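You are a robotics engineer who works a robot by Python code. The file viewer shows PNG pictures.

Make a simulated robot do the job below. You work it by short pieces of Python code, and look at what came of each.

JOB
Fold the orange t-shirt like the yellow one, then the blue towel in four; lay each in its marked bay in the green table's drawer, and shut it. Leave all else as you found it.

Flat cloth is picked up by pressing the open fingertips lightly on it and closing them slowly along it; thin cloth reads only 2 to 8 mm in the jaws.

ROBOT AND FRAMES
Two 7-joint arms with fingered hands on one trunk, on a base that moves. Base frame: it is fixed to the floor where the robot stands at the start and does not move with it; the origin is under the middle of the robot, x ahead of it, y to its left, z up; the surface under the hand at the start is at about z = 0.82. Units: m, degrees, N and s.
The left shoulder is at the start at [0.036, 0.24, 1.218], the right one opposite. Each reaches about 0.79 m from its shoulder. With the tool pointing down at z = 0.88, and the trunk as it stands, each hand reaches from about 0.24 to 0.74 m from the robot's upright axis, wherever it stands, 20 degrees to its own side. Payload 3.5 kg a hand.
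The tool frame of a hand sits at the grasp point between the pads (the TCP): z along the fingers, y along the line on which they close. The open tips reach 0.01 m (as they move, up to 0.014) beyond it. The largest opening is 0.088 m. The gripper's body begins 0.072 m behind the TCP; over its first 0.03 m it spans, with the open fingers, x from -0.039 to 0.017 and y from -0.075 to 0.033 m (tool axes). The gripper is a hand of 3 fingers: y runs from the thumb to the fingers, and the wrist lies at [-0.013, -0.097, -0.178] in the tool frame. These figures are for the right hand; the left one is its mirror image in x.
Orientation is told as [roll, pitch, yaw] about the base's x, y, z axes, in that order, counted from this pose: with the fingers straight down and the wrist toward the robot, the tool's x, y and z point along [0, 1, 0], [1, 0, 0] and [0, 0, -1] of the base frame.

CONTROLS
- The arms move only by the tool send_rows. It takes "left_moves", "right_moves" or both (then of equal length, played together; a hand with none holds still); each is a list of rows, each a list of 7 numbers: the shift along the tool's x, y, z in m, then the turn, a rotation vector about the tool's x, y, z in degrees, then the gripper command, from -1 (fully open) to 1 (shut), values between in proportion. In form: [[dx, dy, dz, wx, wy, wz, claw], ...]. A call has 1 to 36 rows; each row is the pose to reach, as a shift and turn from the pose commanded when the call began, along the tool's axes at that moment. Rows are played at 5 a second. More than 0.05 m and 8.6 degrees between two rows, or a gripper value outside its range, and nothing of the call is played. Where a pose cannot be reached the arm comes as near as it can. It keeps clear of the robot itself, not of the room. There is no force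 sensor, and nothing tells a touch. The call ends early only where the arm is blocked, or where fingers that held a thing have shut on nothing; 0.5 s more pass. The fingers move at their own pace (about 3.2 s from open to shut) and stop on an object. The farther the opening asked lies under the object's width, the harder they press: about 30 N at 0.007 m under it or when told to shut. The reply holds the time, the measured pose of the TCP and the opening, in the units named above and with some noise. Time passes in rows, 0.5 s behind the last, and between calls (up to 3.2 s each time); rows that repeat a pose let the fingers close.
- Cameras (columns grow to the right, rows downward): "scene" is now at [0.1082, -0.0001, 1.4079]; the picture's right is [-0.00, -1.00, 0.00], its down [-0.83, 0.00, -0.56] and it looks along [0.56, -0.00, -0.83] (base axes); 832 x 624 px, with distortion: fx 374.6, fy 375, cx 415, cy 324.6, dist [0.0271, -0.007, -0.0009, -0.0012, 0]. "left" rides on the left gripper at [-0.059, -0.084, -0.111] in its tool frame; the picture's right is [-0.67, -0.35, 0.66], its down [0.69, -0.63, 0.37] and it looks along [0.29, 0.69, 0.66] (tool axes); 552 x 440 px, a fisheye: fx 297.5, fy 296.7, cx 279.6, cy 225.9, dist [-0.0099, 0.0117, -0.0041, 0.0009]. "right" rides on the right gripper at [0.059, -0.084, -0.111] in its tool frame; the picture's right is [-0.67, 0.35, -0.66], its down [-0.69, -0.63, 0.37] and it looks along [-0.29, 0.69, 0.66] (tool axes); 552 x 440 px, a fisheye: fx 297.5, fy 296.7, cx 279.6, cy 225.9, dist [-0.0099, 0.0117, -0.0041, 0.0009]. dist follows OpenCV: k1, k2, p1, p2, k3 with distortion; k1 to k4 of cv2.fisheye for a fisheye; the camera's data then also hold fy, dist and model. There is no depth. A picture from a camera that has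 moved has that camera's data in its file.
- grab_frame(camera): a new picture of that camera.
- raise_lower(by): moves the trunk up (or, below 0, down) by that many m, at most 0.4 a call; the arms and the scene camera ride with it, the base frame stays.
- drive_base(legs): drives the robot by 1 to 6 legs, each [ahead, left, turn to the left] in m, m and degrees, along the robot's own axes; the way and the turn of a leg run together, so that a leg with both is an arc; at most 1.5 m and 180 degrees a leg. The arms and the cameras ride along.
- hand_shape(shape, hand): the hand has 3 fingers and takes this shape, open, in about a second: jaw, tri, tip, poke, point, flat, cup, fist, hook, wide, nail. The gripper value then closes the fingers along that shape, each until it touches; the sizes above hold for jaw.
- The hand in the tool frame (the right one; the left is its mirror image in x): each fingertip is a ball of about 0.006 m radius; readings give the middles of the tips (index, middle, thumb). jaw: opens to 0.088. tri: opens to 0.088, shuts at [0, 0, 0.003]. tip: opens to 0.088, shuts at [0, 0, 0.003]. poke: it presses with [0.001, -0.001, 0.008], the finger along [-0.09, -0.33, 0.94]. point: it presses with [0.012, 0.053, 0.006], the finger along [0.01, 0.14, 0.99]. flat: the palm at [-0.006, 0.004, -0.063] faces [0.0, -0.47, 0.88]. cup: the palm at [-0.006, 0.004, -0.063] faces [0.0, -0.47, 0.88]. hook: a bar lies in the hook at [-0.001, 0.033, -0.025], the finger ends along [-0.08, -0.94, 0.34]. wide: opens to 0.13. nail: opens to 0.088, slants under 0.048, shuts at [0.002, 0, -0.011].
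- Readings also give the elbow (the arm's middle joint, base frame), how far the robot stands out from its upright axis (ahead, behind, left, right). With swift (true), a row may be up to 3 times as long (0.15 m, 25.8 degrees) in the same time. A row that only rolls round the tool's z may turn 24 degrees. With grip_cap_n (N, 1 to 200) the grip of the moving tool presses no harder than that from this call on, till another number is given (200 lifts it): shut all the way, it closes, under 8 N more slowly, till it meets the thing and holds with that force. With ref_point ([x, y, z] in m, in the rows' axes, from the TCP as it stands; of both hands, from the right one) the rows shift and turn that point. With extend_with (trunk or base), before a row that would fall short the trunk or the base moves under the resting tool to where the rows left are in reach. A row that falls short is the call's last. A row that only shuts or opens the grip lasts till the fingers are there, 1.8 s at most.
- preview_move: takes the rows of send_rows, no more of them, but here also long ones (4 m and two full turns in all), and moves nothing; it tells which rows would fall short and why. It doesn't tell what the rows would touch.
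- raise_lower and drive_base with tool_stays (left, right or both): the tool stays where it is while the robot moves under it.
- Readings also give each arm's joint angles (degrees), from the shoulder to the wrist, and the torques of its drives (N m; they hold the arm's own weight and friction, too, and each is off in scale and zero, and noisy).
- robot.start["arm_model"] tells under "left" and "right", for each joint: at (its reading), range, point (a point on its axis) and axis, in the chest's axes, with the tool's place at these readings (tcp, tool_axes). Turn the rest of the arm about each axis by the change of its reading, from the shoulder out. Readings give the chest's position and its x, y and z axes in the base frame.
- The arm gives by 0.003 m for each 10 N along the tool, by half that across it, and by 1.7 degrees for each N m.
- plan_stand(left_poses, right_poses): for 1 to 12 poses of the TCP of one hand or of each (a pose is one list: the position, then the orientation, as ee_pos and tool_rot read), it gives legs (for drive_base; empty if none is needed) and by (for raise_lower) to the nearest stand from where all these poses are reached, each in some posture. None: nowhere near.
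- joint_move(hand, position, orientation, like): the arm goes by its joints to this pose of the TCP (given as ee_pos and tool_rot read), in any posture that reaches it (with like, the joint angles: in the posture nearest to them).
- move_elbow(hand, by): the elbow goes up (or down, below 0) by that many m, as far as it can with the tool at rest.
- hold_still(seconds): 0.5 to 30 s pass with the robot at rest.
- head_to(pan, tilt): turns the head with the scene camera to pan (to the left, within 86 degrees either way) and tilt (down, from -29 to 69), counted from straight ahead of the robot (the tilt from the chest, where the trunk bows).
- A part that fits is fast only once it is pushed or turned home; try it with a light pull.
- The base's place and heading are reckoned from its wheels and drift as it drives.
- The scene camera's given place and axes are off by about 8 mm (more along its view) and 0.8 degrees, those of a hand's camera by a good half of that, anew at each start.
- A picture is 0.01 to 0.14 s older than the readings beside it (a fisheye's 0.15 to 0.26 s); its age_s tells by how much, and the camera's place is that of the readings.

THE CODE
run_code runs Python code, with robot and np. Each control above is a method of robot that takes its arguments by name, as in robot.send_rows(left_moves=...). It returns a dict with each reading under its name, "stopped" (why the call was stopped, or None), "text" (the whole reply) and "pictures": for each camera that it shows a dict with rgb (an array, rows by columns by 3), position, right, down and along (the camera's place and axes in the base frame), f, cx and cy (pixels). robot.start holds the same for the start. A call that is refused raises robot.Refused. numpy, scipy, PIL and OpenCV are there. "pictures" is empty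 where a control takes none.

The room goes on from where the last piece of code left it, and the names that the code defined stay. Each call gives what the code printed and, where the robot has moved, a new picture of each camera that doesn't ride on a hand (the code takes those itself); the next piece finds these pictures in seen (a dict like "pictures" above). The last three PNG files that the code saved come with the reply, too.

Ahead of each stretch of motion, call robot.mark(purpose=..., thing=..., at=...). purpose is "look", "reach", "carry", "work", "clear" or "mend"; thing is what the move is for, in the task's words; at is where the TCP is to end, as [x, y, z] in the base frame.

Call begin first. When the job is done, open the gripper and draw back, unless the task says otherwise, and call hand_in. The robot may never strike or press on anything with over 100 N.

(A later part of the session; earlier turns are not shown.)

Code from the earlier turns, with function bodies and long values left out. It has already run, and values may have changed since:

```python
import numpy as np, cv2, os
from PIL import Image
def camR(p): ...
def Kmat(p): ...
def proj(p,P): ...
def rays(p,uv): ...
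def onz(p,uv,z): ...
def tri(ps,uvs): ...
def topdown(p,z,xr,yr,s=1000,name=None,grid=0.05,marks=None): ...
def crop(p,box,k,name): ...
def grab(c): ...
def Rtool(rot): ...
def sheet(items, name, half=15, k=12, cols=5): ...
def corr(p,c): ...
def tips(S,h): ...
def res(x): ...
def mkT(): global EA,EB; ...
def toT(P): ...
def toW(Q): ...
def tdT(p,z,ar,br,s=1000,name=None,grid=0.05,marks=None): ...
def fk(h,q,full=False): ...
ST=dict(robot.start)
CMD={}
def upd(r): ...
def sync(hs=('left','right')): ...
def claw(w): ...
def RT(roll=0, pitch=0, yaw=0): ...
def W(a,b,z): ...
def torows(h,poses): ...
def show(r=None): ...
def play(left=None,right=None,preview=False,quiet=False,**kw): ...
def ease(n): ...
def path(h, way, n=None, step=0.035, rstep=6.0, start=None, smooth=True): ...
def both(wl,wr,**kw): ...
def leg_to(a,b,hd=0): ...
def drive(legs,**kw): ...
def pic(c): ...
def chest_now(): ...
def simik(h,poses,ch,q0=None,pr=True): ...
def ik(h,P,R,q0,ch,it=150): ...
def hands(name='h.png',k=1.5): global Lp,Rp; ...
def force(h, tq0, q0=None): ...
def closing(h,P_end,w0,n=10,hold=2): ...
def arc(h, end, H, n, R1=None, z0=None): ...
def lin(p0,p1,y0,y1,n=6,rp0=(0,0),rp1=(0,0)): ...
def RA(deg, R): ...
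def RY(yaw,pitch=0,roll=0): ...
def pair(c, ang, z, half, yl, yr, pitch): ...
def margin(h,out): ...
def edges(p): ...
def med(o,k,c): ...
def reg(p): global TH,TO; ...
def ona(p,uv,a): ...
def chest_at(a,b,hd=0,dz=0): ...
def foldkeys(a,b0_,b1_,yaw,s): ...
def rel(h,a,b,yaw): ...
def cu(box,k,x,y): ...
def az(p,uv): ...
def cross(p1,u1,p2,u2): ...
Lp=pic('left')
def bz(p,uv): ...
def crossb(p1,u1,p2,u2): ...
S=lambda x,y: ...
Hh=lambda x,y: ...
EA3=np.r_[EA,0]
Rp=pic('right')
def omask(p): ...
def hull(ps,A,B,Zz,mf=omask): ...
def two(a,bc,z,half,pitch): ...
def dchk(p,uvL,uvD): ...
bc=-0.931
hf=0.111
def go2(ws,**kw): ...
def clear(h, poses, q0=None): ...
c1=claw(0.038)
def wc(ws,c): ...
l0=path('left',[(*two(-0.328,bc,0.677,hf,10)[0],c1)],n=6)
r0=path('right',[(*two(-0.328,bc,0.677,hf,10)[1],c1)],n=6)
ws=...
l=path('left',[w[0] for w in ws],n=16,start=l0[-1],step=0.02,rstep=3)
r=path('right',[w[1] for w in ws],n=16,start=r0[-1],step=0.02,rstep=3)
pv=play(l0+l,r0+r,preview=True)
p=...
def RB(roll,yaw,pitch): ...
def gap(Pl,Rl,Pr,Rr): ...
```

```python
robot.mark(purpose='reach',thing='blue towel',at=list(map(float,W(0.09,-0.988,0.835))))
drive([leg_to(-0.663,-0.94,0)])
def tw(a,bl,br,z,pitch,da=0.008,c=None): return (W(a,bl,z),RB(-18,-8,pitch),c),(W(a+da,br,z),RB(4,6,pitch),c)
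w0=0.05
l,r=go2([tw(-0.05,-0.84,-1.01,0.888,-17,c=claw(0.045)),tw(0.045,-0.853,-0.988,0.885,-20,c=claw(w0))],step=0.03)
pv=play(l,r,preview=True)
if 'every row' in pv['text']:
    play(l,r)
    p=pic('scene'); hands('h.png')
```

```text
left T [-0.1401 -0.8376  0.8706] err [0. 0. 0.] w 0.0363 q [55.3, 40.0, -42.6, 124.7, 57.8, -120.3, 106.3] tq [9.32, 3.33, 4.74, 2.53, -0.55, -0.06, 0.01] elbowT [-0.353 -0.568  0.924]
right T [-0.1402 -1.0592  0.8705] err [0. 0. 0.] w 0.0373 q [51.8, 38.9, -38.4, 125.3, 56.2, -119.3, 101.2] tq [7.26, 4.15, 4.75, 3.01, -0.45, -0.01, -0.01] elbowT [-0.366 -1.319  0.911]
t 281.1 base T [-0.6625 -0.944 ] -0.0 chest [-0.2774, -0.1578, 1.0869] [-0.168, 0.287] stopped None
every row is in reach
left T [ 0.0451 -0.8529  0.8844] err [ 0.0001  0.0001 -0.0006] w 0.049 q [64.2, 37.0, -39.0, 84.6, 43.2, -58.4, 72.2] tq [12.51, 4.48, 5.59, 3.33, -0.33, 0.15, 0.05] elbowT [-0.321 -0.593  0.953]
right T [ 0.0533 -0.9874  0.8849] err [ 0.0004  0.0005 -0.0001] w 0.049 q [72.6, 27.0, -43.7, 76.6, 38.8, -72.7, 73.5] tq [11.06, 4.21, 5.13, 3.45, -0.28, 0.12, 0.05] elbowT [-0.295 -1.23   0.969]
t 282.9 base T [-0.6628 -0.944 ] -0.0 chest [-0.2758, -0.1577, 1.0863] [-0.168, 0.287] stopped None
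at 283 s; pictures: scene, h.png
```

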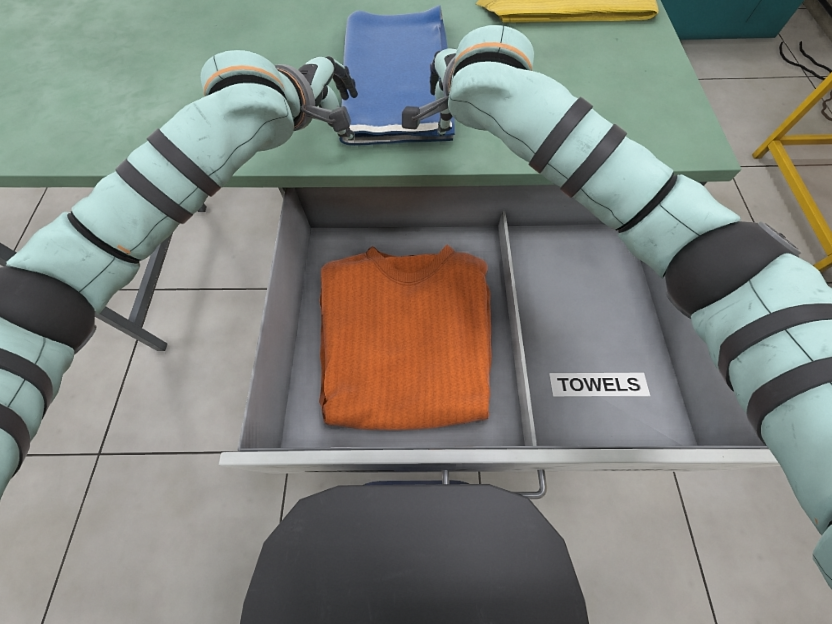

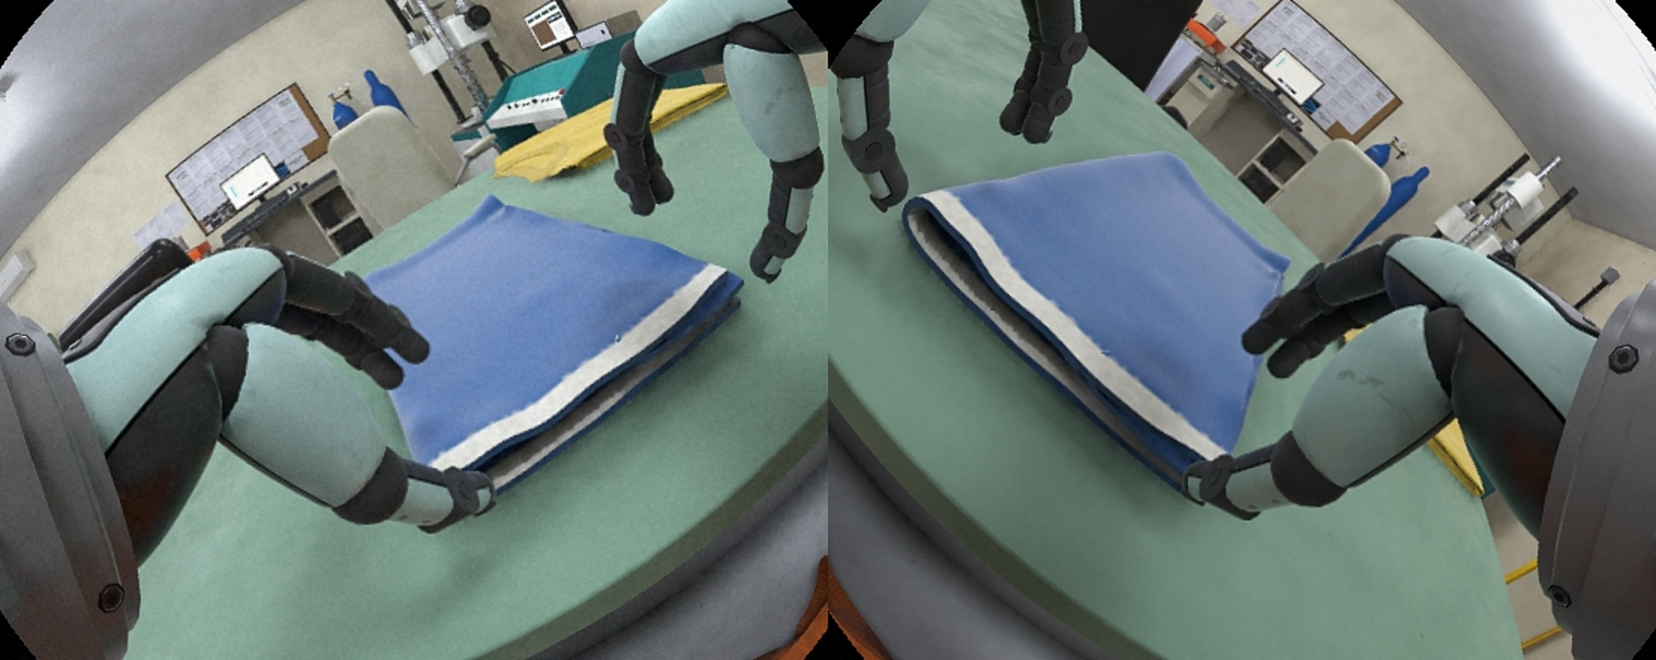

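```python
HL=lambda x,y:(x/1.5-0.17,y/1.5-0.17); HR=lambda x,y:((x-828)/1.5-0.17,y/1.5-0.17)
X,e=tri([Lp,Rp],[HL(617,337),HR(1106,352)]); print('speck',toT(X),e)
print('bottom edge L cam',toT(onz(Lp,[HL(500,491),HL(600,425),HL(680,362),HL(742,306)],0.820)).round(3))
print('bottom edge R cam',toT(onz(Rp,[HR(910,245),HR(980,323),HR(1080,415),HR(1180,493)],0.820)).round(3))
X,e=tri([Lp,p],[HL(727,269),(453,121)]); print('top right corner',toT(X),e)
for z in(0.84,0.85): print(z,toT(onz(Lp,[HL(727,269),HL(744,284)],z)).round(3),toT(onz(Rp,[HR(903,215),HR(920,196)],z)).round(3))
print('left side',toT(onz(Lp,[HL(410,455),HL(395,400)],0.835)).round(3),'right side',toT(onz(Rp,[HR(1238,450),HR(1255,390)],0.835)).round(3))
tdT(p,0.83,(0,0.45),(-1.1,-0.75),2000,'td.png')
crop(Lp,(380,150,520,270),7,'c1.png')
```

```text
speck [[ 0.0812 -0.9407  0.8424]] [0.0005847423892535801, 0.0005847423892535716]
bottom edge L cam [[ 0.061 -0.858  0.82 ]
 [ 0.062 -0.911  0.82 ]
 [ 0.064 -0.962  0.82 ]
 [ 0.067 -1.012  0.82 ]]
bottom edge R cam [[ 0.061 -0.839  0.82 ]
 [ 0.062 -0.891  0.82 ]
 [ 0.066 -0.951  0.82 ]
 [ 0.07  -1.007  0.82 ]]
top right corner [[ 0.0749 -1.0112  0.8448]] [0.003702908766689118, 0.0037029087666892737]
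0.84 [[ 0.075 -1.013  0.84 ]
 [ 0.058 -1.007  0.84 ]] [[ 0.05  -0.838  0.84 ]
 [ 0.066 -0.83   0.84 ]]
0.85 [[ 0.063 -1.002  0.85 ]
 [ 0.048 -0.996  0.85 ]] [[ 0.04  -0.848  0.85 ]
 [ 0.055 -0.84   0.85 ]]
left side [[ 0.099 -0.828  0.835]
 [ 0.153 -0.829  0.835]] right side [[ 0.105 -1.021  0.835]
 [ 0.164 -1.019  0.835]]
at 283 s; pictures: td.png, c1.png
```

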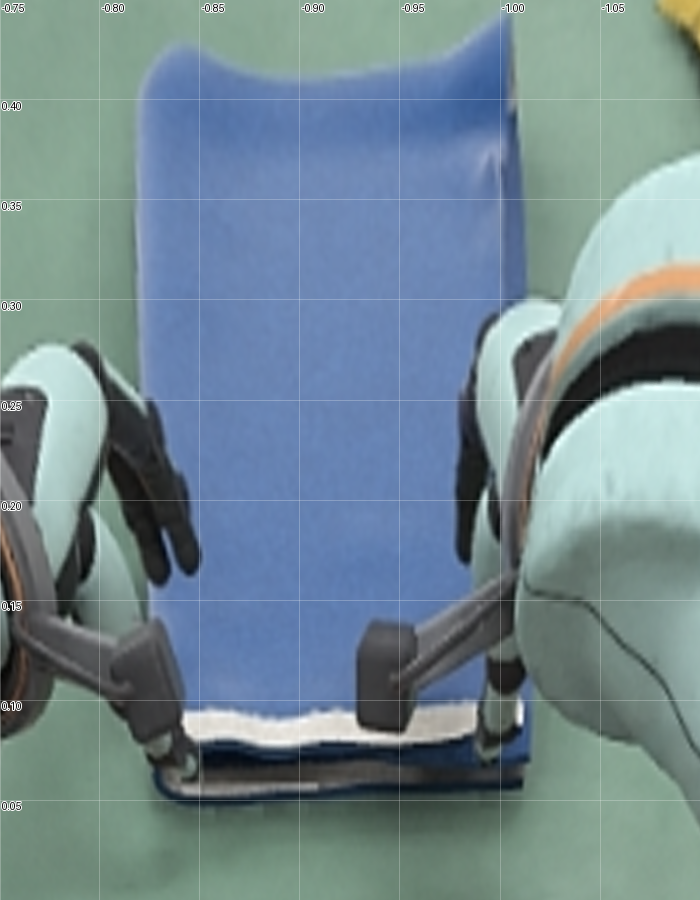

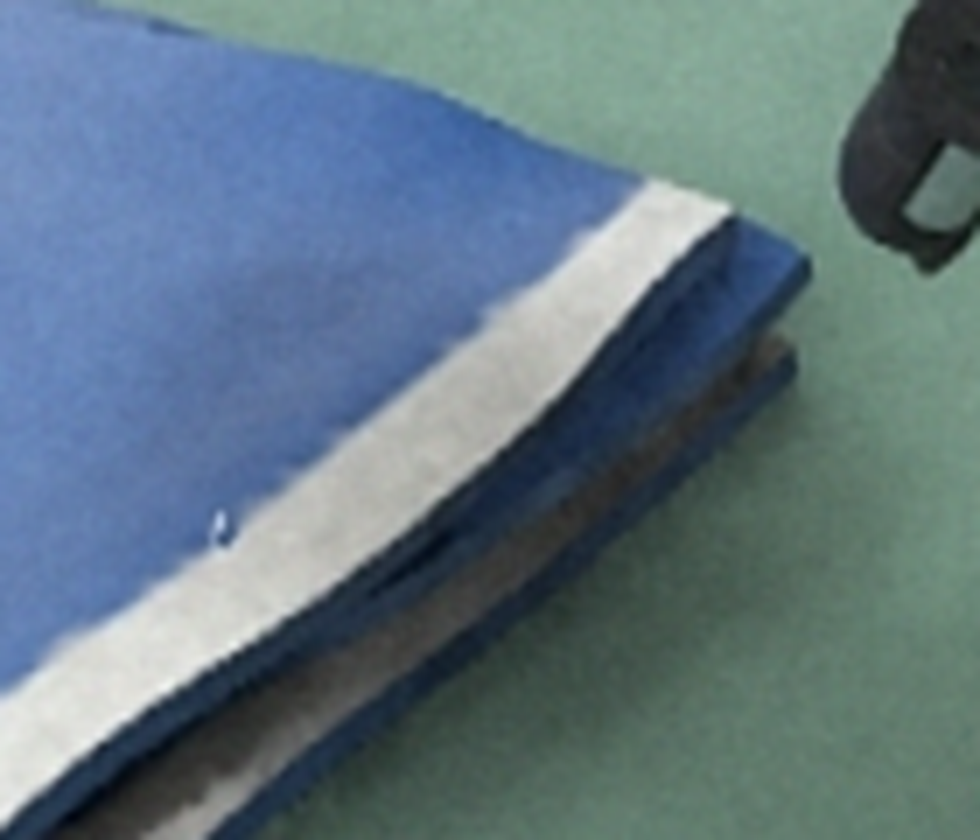

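```python
w0=0.056
g=tw(0.079,-0.858,-0.984,0.834,-16,da=0.005,c=claw(w0))
print('cam dist',gap(g[0][0],g[0][1],g[1][0],g[1][1]))
l,r=go2([tw(0.068,-0.857,-0.985,0.868,-17,0.006,claw(w0)),tw(0.077,-0.858,-0.984,0.85,-16,0.005,claw(w0)),g],step=0.011)
pv=play(l,r,preview=True)
if 'every row' in pv['text']:
    play(l,r)
    for h in('left','right'): print(h,toT(np.array(tips(ST,h))).round(4))
    hands('h.png')
```

```text
cam dist 0.07046510026045803
every row is in reach
left T [ 0.0773 -0.8575  0.8397] err [-0.0016  0.0009  0.0057] w 0.0545 q [68.5, 31.3, -42.6, 65.4, 47.7, -47.2, 59.6] tq [8.54, 1.81, 0.92, 0.94, -0.03, -0.64, -0.2] elbowT [-0.305 -0.628  0.959]
right T [ 0.0824 -0.9829  0.8397] err [-0.0013  0.0014  0.0057] w 0.0536 q [76.1, 20.8, -45.8, 56.7, 38.9, -59.7, 64.8] tq [6.88, 1.71, 1.37, 1.18, 0.36, -0.39, -0.09] elbowT [-0.288 -1.193  0.976]
t 284.6 base T [-0.6628 -0.944 ] -0.0 chest [-0.2807, -0.1568, 1.0871] [-0.168, 0.287] stopped None
left [[ 0.1091 -0.8641  0.8487]
 [ 0.112  -0.8508  0.8447]
 [ 0.0476 -0.8574  0.8273]]
right [[ 0.1151 -0.9759  0.8475]
 [ 0.1169 -0.9902  0.8459]
 [ 0.0521 -0.9864  0.8286]]
at 285 s; pictures: scene, h.png
```

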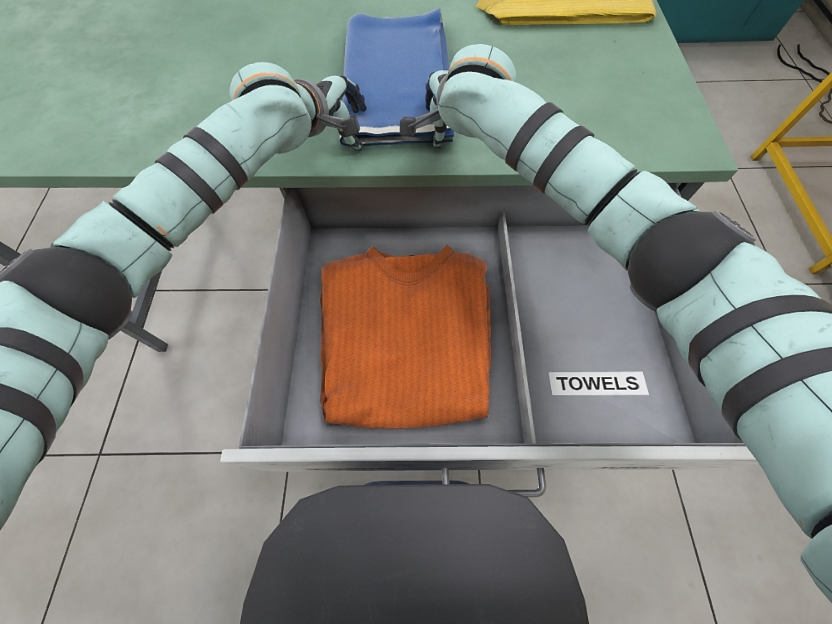

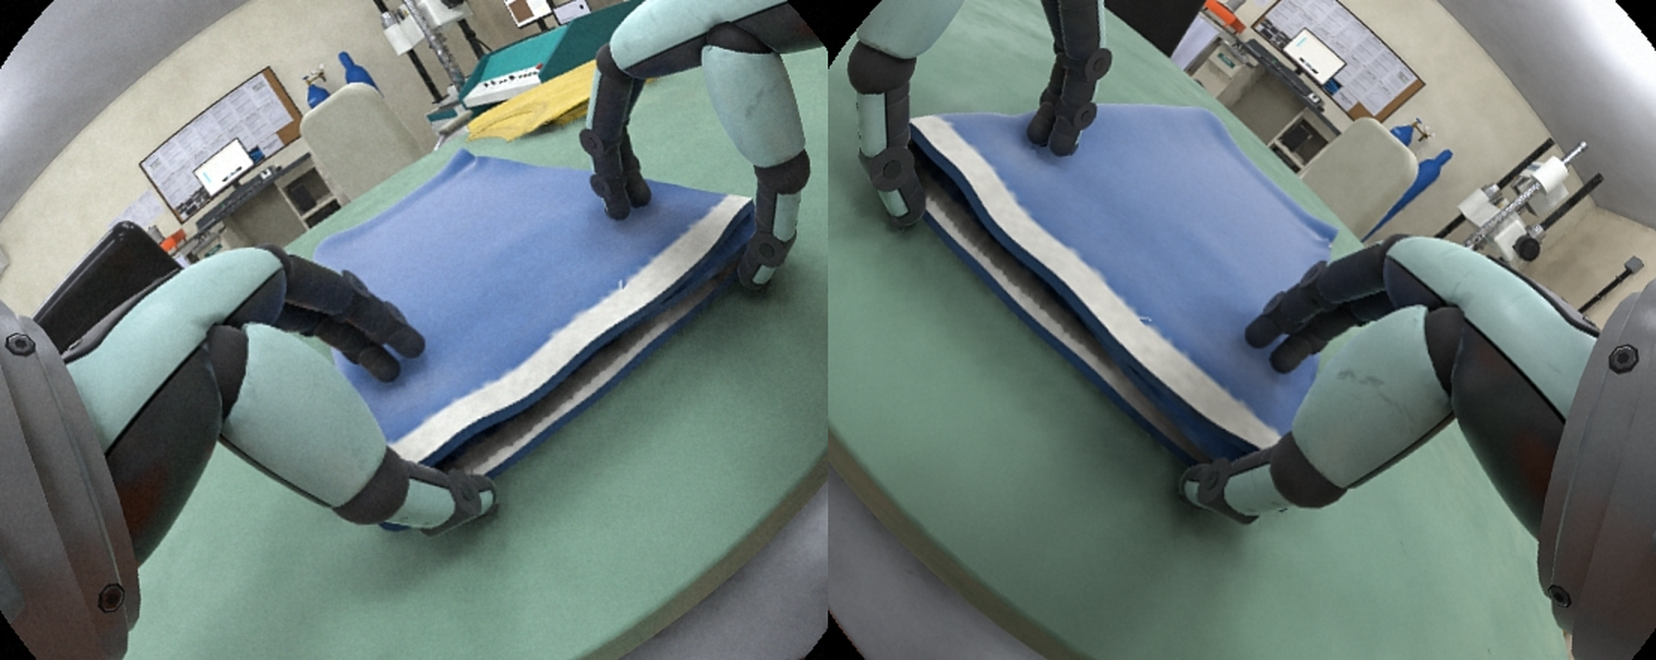

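```python
def scoop(h,Rf,p0,p1,w0,fshift,n=12,zt=0.8235,wmin=0.014):
    P,R=CMD[h]; th=P-R[:,1]*(w0/2+0.006)+R[:,2]*0.003; fi=P+R[:,1]*(w0/2+0.006)+R[:,2]*0.003; out=[]
    for i in range(1,n+1):
        t=i/n; w=w0*(1-t); we=max(w,wmin); u=(w0-we)/(w0-wmin); R=Rf(p0+(p1-p0)*u); hw=we/2+0.006
        Q=fi-EA3*fshift*u-R[:,1]*hw-R[:,2]*0.003
        Q[2]=th[2]+(zt-th[2])*u+R[2,1]*hw-R[2,2]*0.003
        out.append((Q,R,claw(w)))
    return out+[out[-1]]*2
l=scoop('left',lambda p:RB(-18,-8,p),-16,-29,w0,0.008); r=scoop('right',lambda p:RB(4,6,p),-16,-29,w0,0.008)
for x,y in zip(l[::2],r[::2]): print(toT(x[0])[0].round(4),toT(y[0])[0].round(4),round(gap(x[0],x[1],y[0],y[1]),3))
pv=play(l,r,preview=True)
if 'every row' in pv['text']:
    play(l,r)
    hands('h0.png')
    robot.mark(purpose='carry',thing='blue towel',at=list(map(float,W(-0.31,-1.315,0.675))))
    l,r=both([(CMD['left'][0]+np.array([0,0,0.06]),None)],[(CMD['right'][0]+np.array([0,0,0.06]),None)],step=0.013)
    play(l,r); hands('h.png')
```

```text
[ 0.0805 -0.8584  0.8343] [ 0.0855 -0.9837  0.8343] 0.069
[ 0.0834 -0.859   0.8345] [ 0.0884 -0.9832  0.8345] 0.067
[ 0.0862 -0.8594  0.8342] [ 0.0913 -0.9828  0.8343] 0.065
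[ 0.0889 -0.8597  0.8335] [ 0.094  -0.9824  0.8336] 0.062
[ 0.0915 -0.8599  0.8324] [ 0.0966 -0.982   0.8325] 0.06
[ 0.0915 -0.8599  0.8324] [ 0.0966 -0.982   0.8325] 0.06
[ 0.0915 -0.8599  0.8324] [ 0.0966 -0.982   0.8325] 0.06
every row is in reach
left T [ 0.0908 -0.8601  0.8355] err [-0.0007 -0.0001  0.0031] w 0.012 q [61.6, 26.2, -36.4, 67.0, 19.2, -37.5, 69.4] tq [10.25, 3.34, 2.66, 1.73, -0.01, -0.42, -0.08] elbowT [-0.324 -0.641  0.921]
right T [ 0.0963 -0.9811  0.8351] err [-0.0001  0.001   0.0026] w 0.0136 q [71.5, 20.7, -48.0, 59.5, 15.3, -49.4, 77.3] tq [8.88, 3.26, 3.2, 1.93, 0.22, -0.31, -0.04] elbowT [-0.299 -1.199  0.953]
t 288.3 base T [-0.6627 -0.944 ] -0.0 chest [-0.2785, -0.1573, 1.0872] [-0.168, 0.287] stopped None
left T [ 0.0917 -0.8594  0.8927] err [0.0003 0.0004 0.0003] w 0.0115 q [65.3, 30.0, -35.9, 73.4, 28.0, -46.8, 69.8] tq [13.92, 3.87, 4.69, 3.28, -0.33, 0.25, -0.03] elbowT [-0.313 -0.628  0.945]
right T [ 0.0969 -0.982   0.8923] err [ 0.0004 -0.     -0.0002] w 0.0129 q [74.4, 23.4, -44.6, 66.0, 24.0, -58.0, 73.6] tq [12.03, 4.08, 4.96, 3.33, -0.46, 0.12, 0.02] elbowT [-0.291 -1.209  0.972]
t 289.7 base T [-0.6627 -0.944 ] -0.0 chest [-0.2763, -0.1577, 1.087] [-0.168, 0.287] stopped None
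at 290 s; pictures: scene, h0.png, h.png
```

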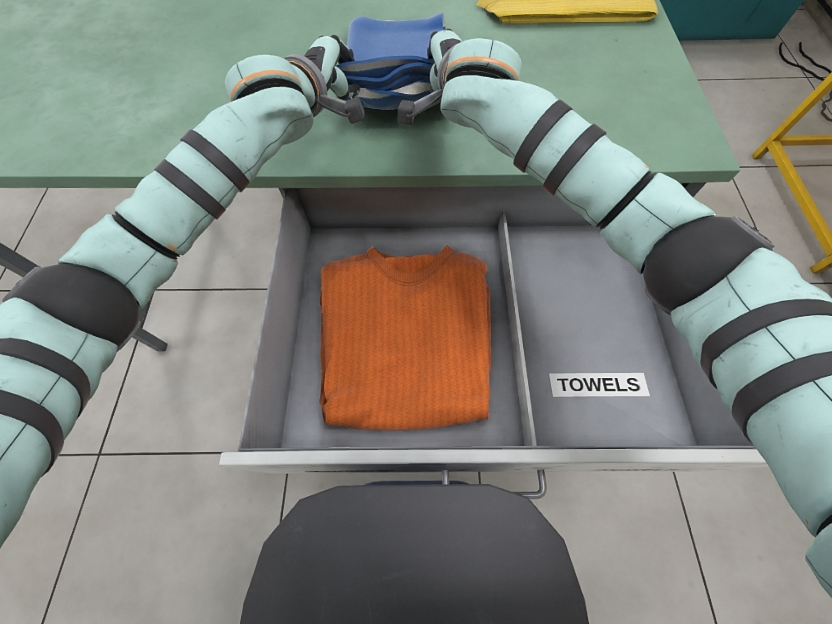

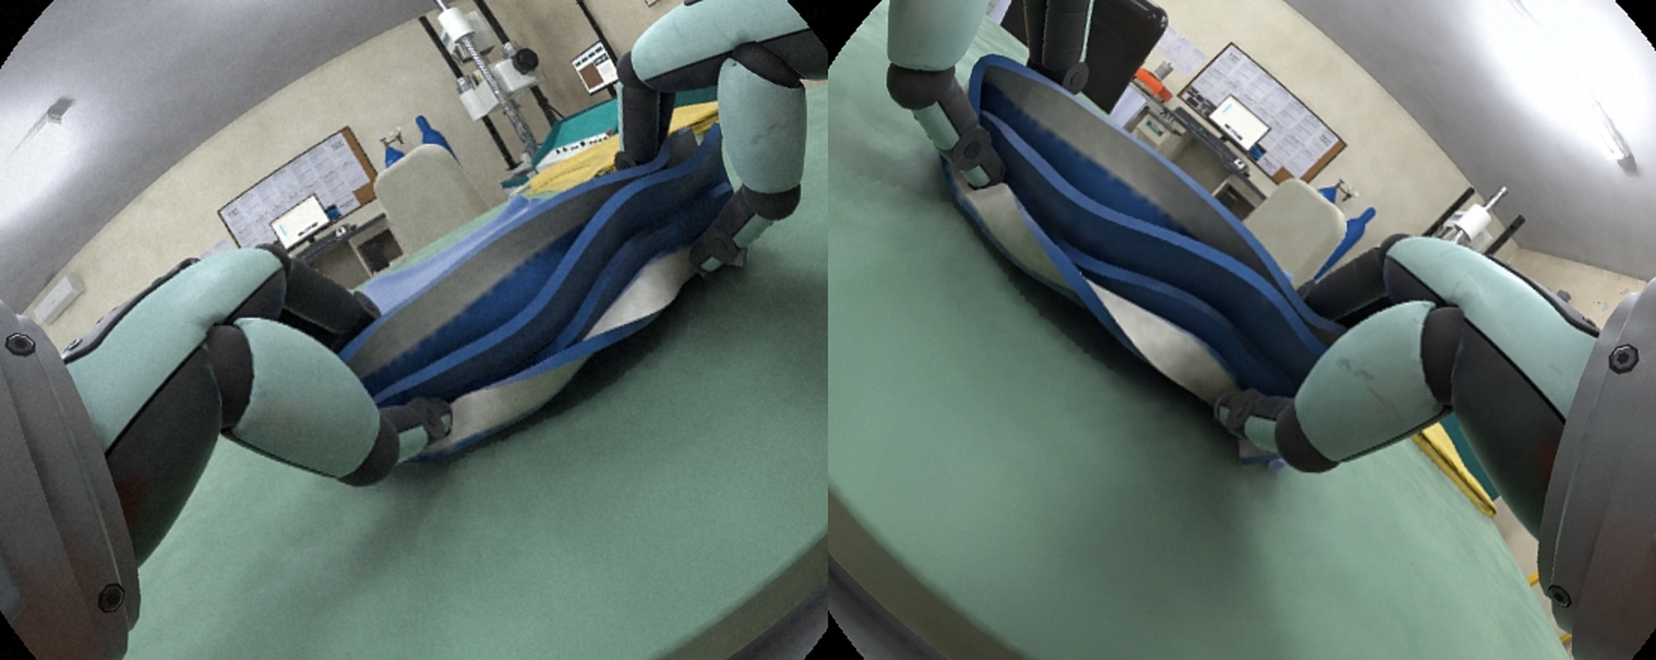

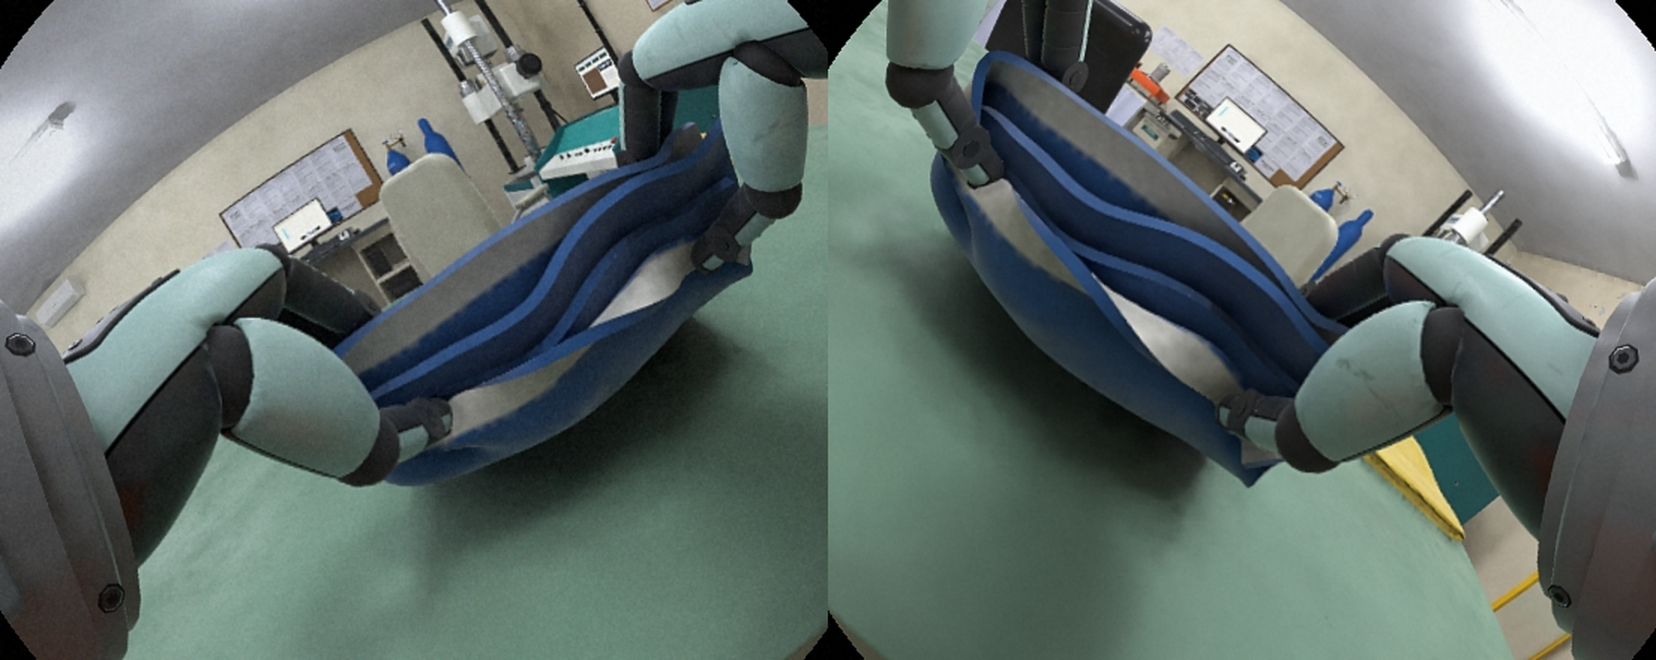

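```python
crop(Lp,(380,60,530,220),6,'c1.png'); crop(Rp,(50,10,200,170),6,'c2.png'); 
a=Image.fromarray(np.clip(Rp['rgb']*1.5,0,255).astype(np.uint8)).crop((210,210,340,340)).resize((780,780),Image.LANCZOS); b=Image.fromarray(np.clip(Lp['rgb']*1.5,0,255).astype(np.uint8)).crop((220,210,350,340)).resize((780,780),Image.LANCZOS)
Image.fromarray(np.hstack([np.array(b),np.array(a)])).save('c3.png')
```

```text
at 290 s; pictures: c1.png, c2.png, c3.png
```

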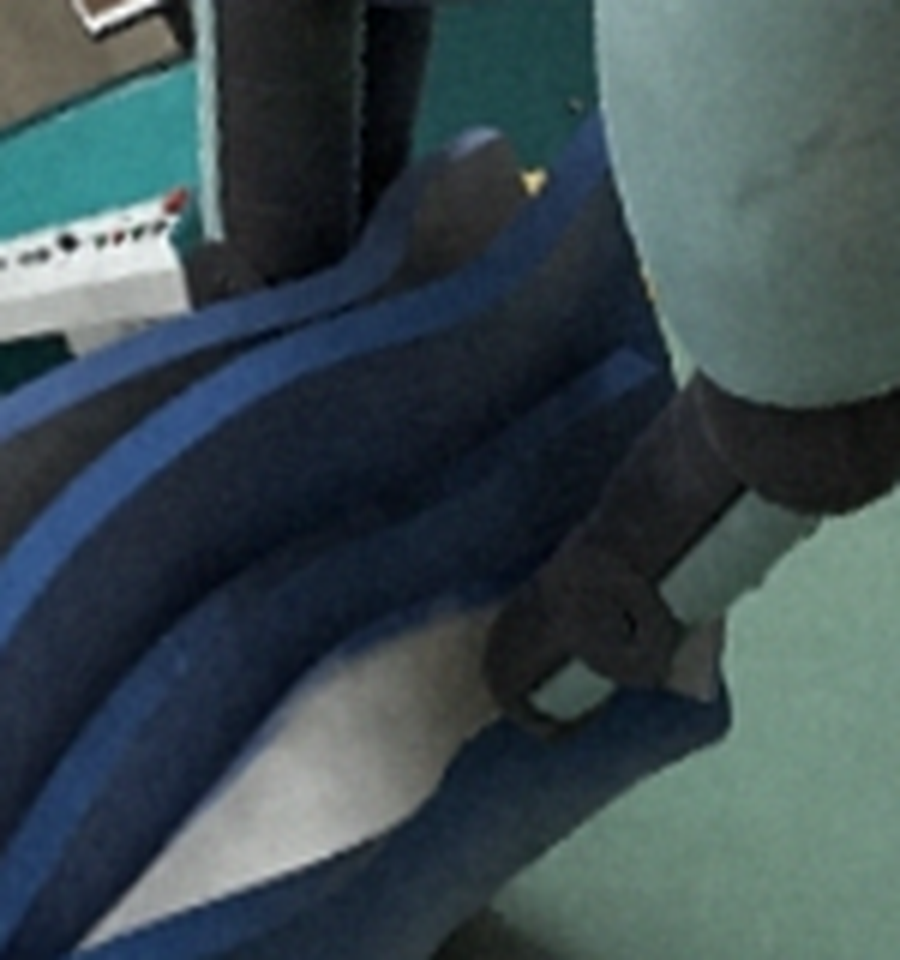

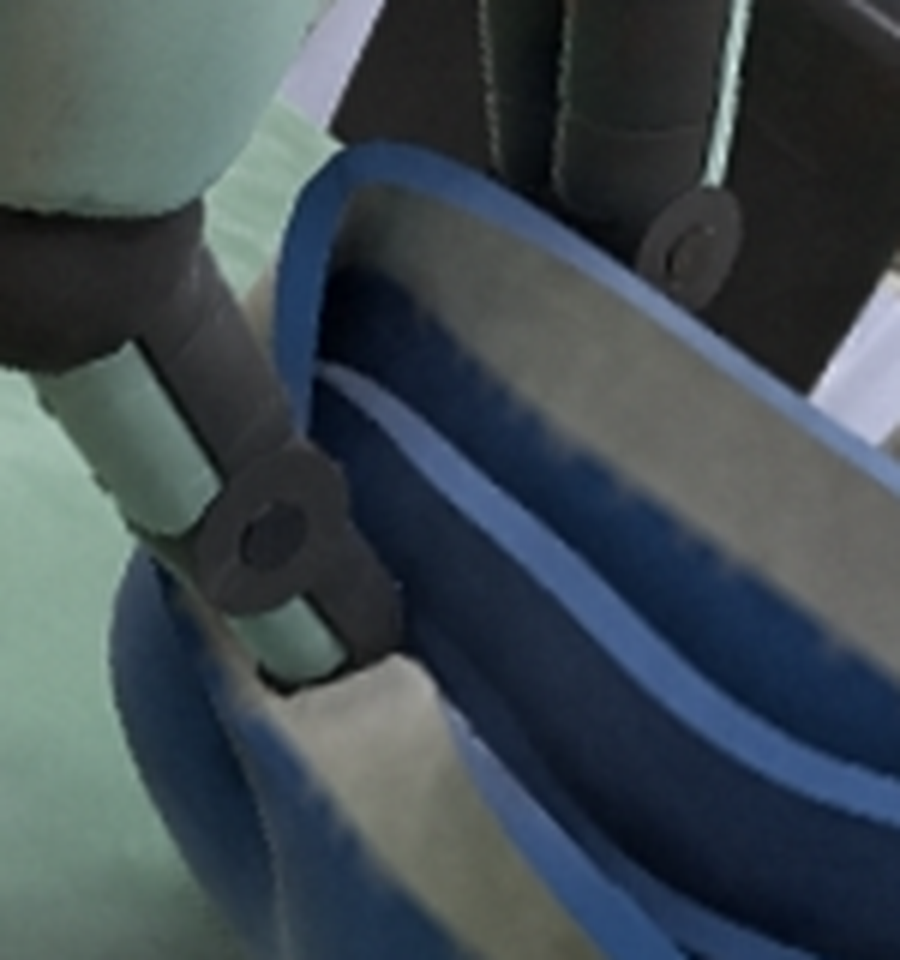

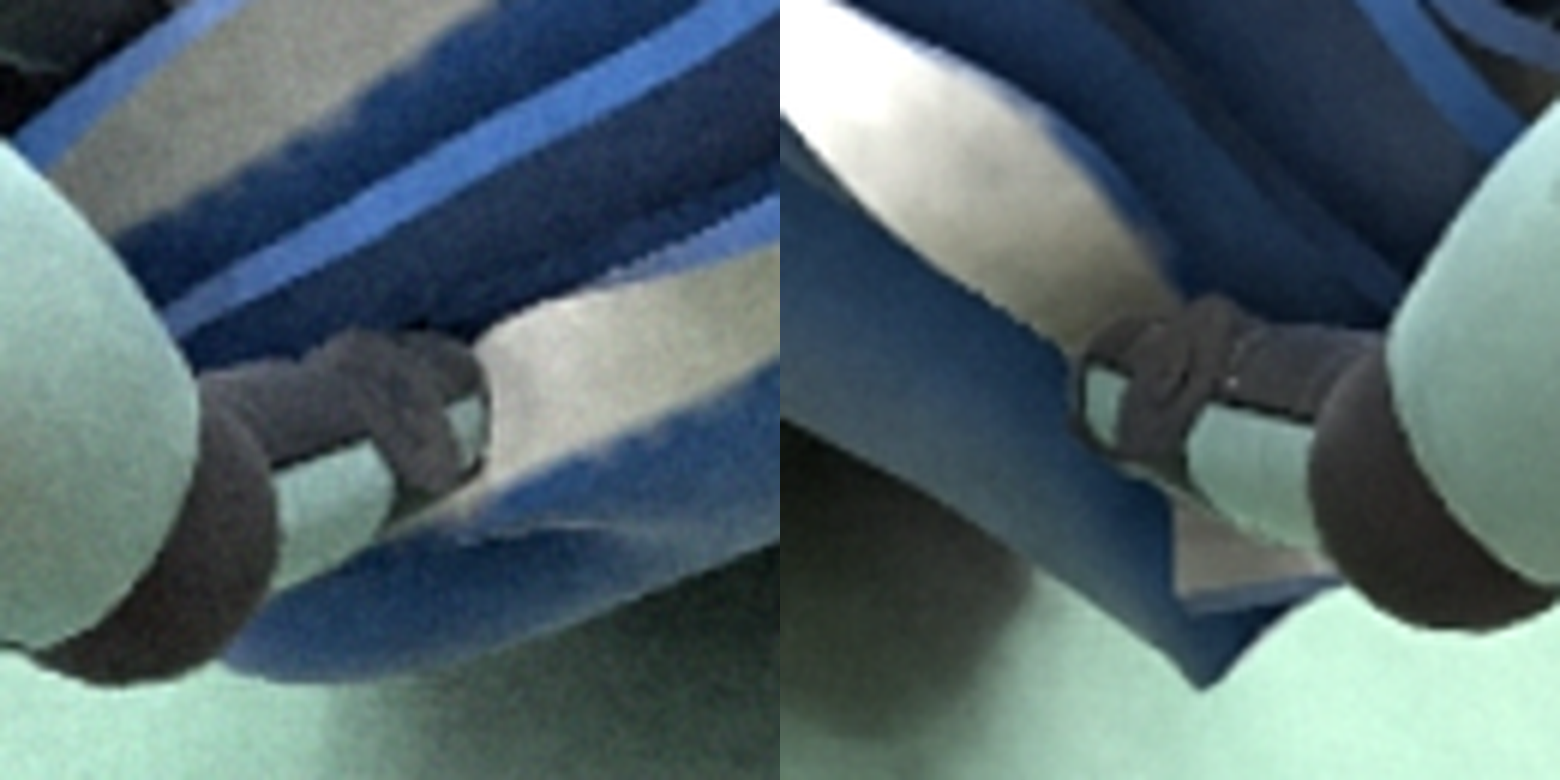

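```python
l,r=go2([tw(0.095,-0.857,-0.985,0.98,-28,0.003),tw(0.095,-0.855,-0.987,1.08,-27,0.001),tw(0.085,-0.855,-0.987,1.165,-26,0.0)],step=0.019)
pv=play(l,r,preview=True)
if 'every row' in pv['text']:
    play(l,r)
    p=pic('scene'); hands('h.png')
```

```text
every row is in reach
left T [ 0.0848 -0.8558  1.1649] err [-0.0003 -0.0007 -0.0001] w 0.0106 q [94.6, 35.8, -28.8, 68.1, 63.4, -77.8, 64.4] tq [14.1, 7.2, 4.93, 0.87, -1.19, -0.49, -0.18] elbowT [-0.269 -0.645  1.103]
right T [ 0.0851 -0.9841  1.1646] err [ 0.0007  0.0028 -0.0004] w 0.0126 q [102.1, 26.4, -32.7, 59.6, 55.9, -85.4, 62.5] tq [12.07, 8.45, 4.86, 0.9, -1.32, -0.6, -0.09] elbowT [-0.266 -1.183  1.127]
t 295.7 base T [-0.6628 -0.944 ] -0.0 chest [-0.2761, -0.1576, 1.0873] [-0.168, 0.287] stopped None
at 296 s; pictures: scene, h.png
```

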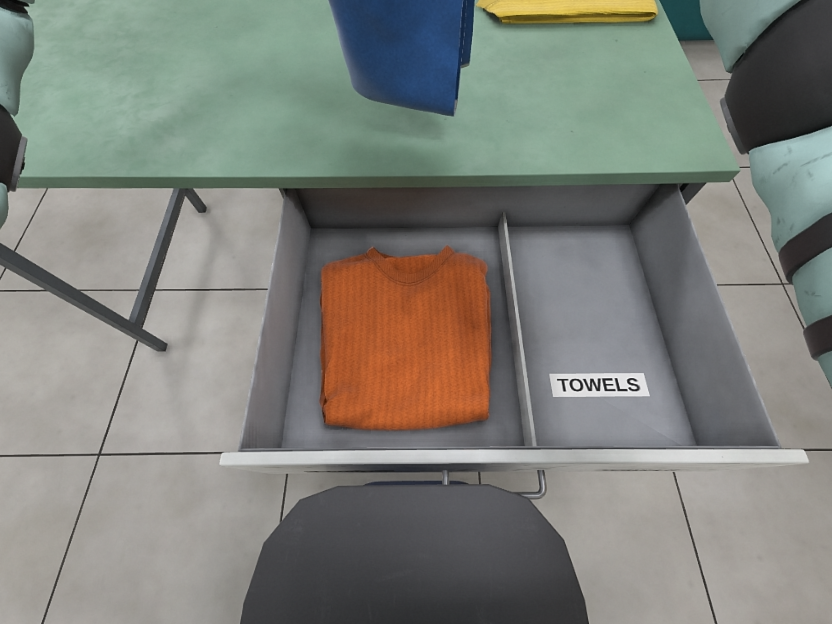

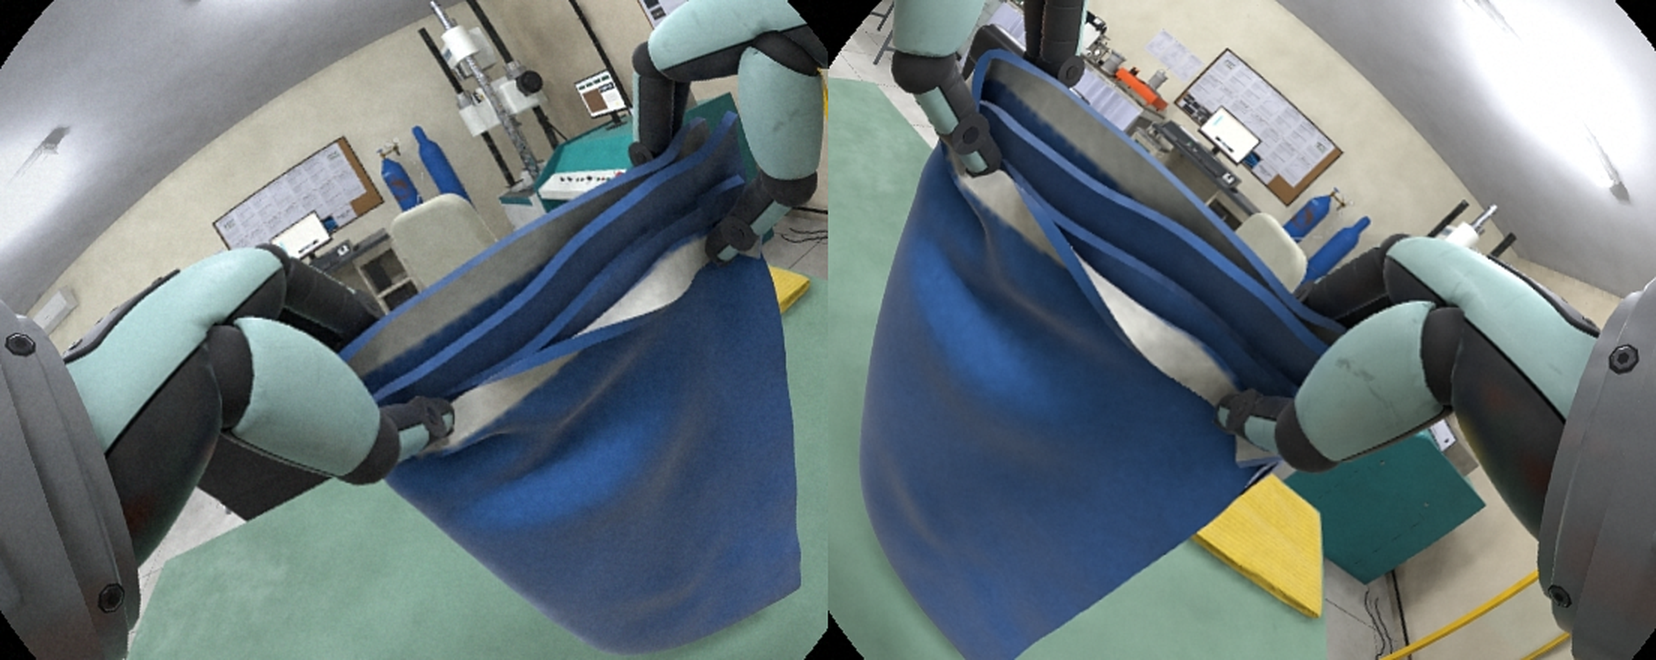

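```python
X,e=tri([p,Lp],[(455,116),HL(801,588)]); print('near half corner',toT(X),e)
print(ona(p,[(358,95),(470,64)],0.11).round(3),ona(p,[(470,64)],0.15).round(3))
drive([leg_to(-0.725,-1.255,0)])
p=pic('scene'); hands('h.png'); crop(p,(100,0,620,470),2.2,'c1.png')
```

```text
near half corner [[ 0.0592 -1.013   0.872 ]] [0.0014831764228303668, 0.0014831764228304557]
[[ 0.11  -0.86   0.871]
 [ 0.11  -1.032  0.916]] [[ 0.15  -1.038  0.892]]
left T [ 0.0229 -1.1645  1.1659] err [0. 0. 0.] w 0.0106 q [94.7, 35.8, -28.8, 68.1, 63.4, -77.8, 64.4] tq [13.94, 6.84, 4.81, 0.83, -1.07, -0.3, -0.15] elbowT [-0.332 -0.952  1.104]
right T [ 0.0234 -1.2934  1.1652] err [0. 0. 0.] w 0.0103 q [102.2, 26.5, -32.6, 59.5, 56.2, -85.4, 62.2] tq [11.8, 7.81, 4.74, 1.39, -1.06, -0.34, -0.15] elbowT [-0.327 -1.491  1.127]
t 301.5 base T [-0.724  -1.2499] -0.4 chest [-0.3956, -0.4494, 1.0873] [-0.168, 0.286] stopped None
at 302 s; pictures: scene, h.png, c1.png
```

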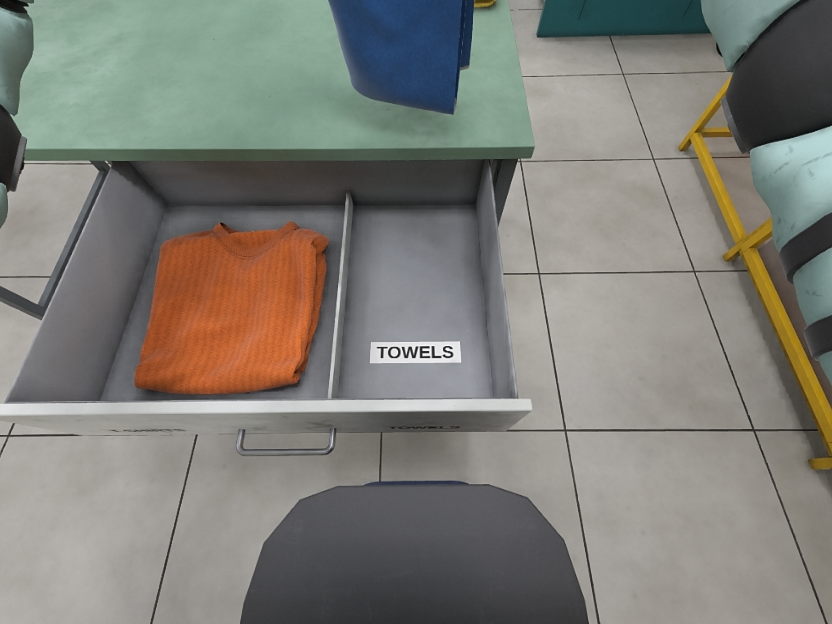

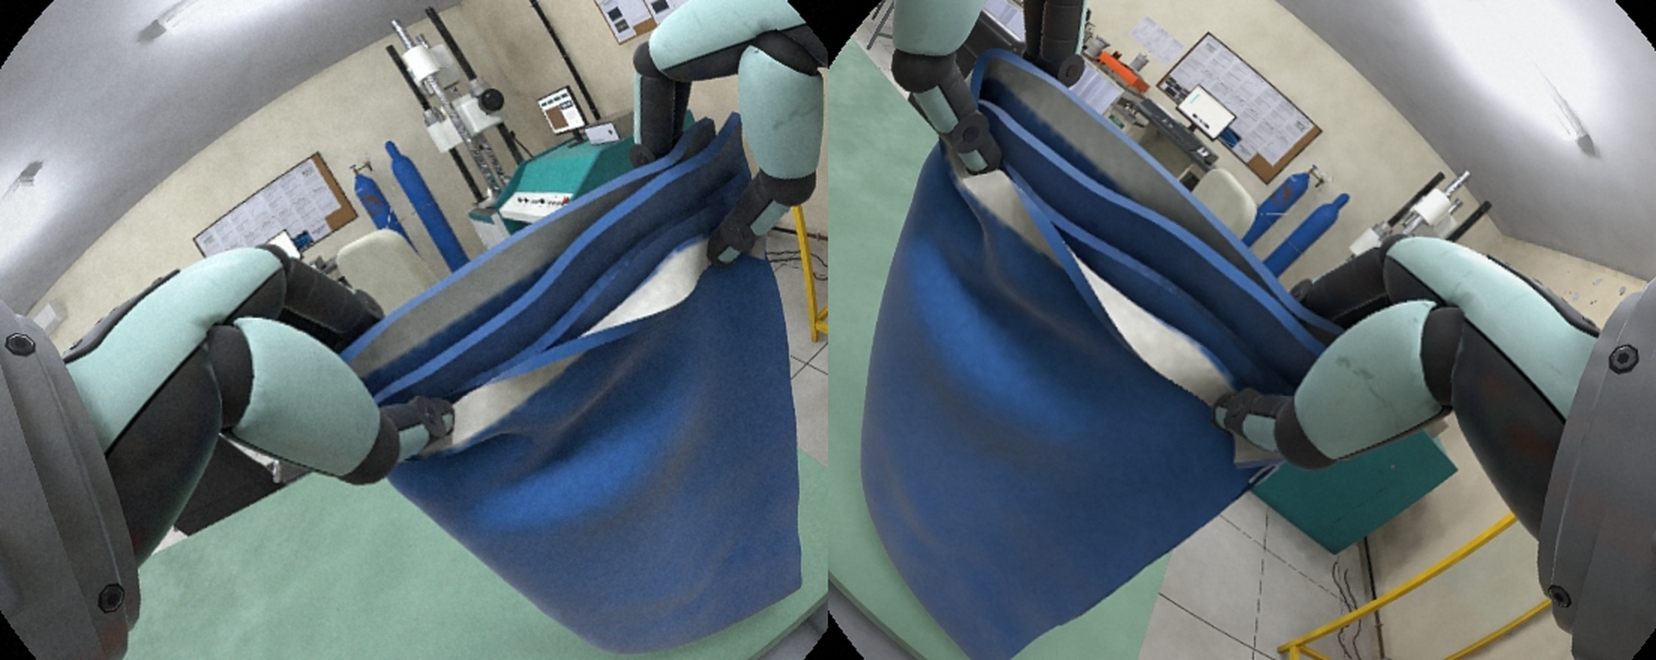

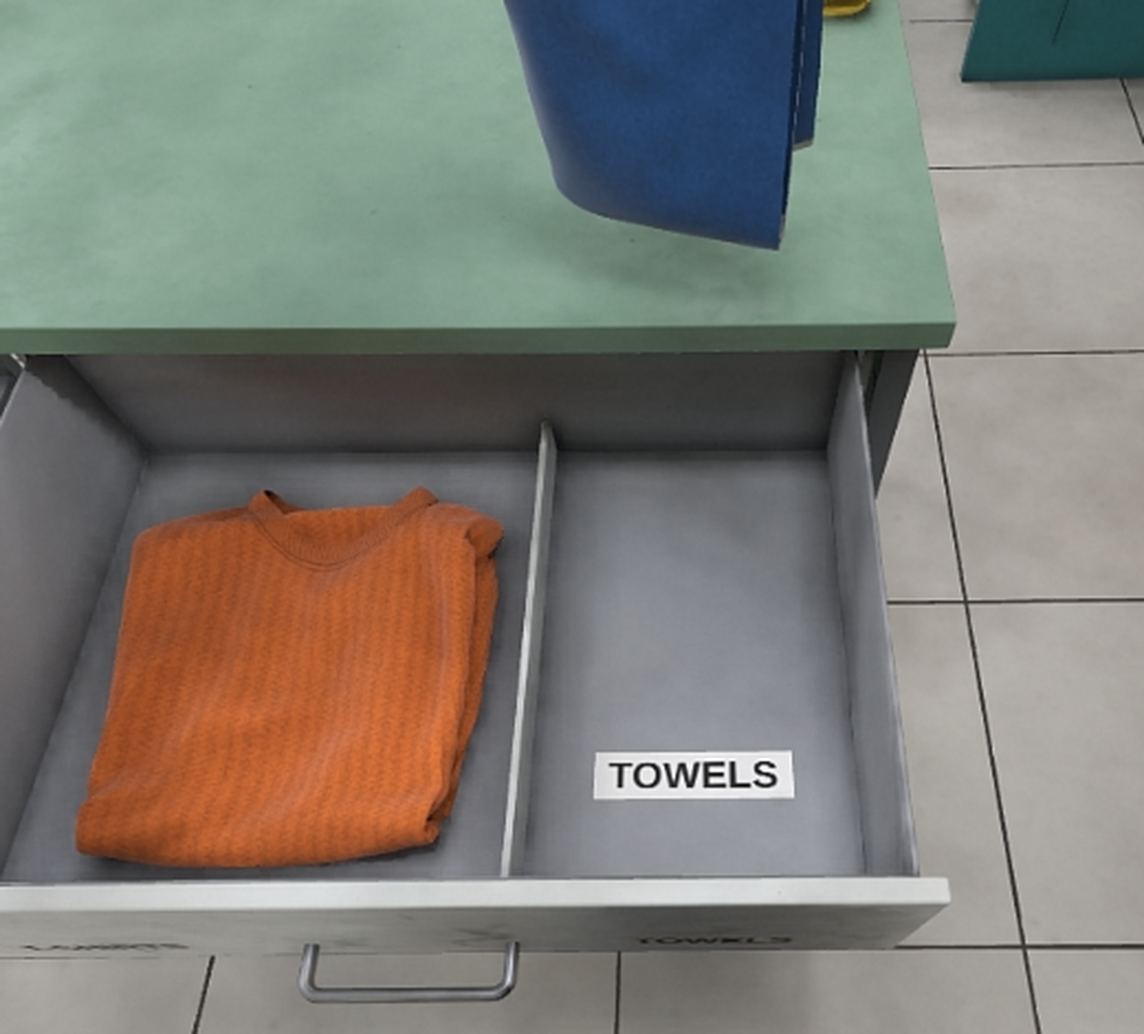

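```python
P11=p
reg(p); 
hb=ona(p,[(242,431),(333,429)],-0.438); print('handle',hb.round(4),hb[:,1].mean())
print('bay',toT(onz(p,[(353,206),(476,205),(339,395),(492,395)],0.636)).round(3))
print('wall top',toT(onz(p,[(487,165),(516,395)],0.78)).round(3))
print('front inner',toT(onz(p,[(100,402),(500,399)],0.785)).round(3),'table edge',toT(onz(p,[(100,149),(532,146)],0.817)).round(3))
show()
```

```text
reg [-0.0004  0.0074] 0.01 n 41 15
handle [[-0.438  -0.9997  0.6782]
 [-0.438  -1.1376  0.6837]] -1.0686571691368787
bay [[ 0.039 -1.131  0.636]
 [ 0.039 -1.397  0.636]
 [-0.374 -1.133  0.636]
 [-0.377 -1.391  0.636]]
wall top [[-0.004 -1.392  0.78 ]
 [-0.414 -1.393  0.78 ]]
front inner [[-0.417 -0.863  0.785]
 [-0.42  -1.37   0.785]] table edge [[-0.005 -0.749  0.817]
 [-0.004 -1.46   0.817]]
left T [ 0.0233 -1.1719  1.1659] err [0. 0. 0.] w 0.0106 q [94.7, 35.8, -28.8, 68.1, 63.4, -77.8, 64.4] tq [13.94, 6.84, 4.81, 0.83, -1.07, -0.3, -0.15] elbowT [-0.331 -0.959  1.104]
right T [ 0.0237 -1.3007  1.1652] err [0. 0. 0.] w 0.0103 q [102.2, 26.5, -32.6, 59.5, 56.2, -85.4, 62.2] tq [11.8, 7.81, 4.74, 1.39, -1.06, -0.34, -0.15] elbowT [-0.327 -1.498  1.127]
t 301.5 base T [-0.7236 -1.2571] -0.4 chest [-0.3956, -0.4494, 1.0873] [-0.168, 0.286] stopped None
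at 302 s; pictures: none, as the robot has not moved
```

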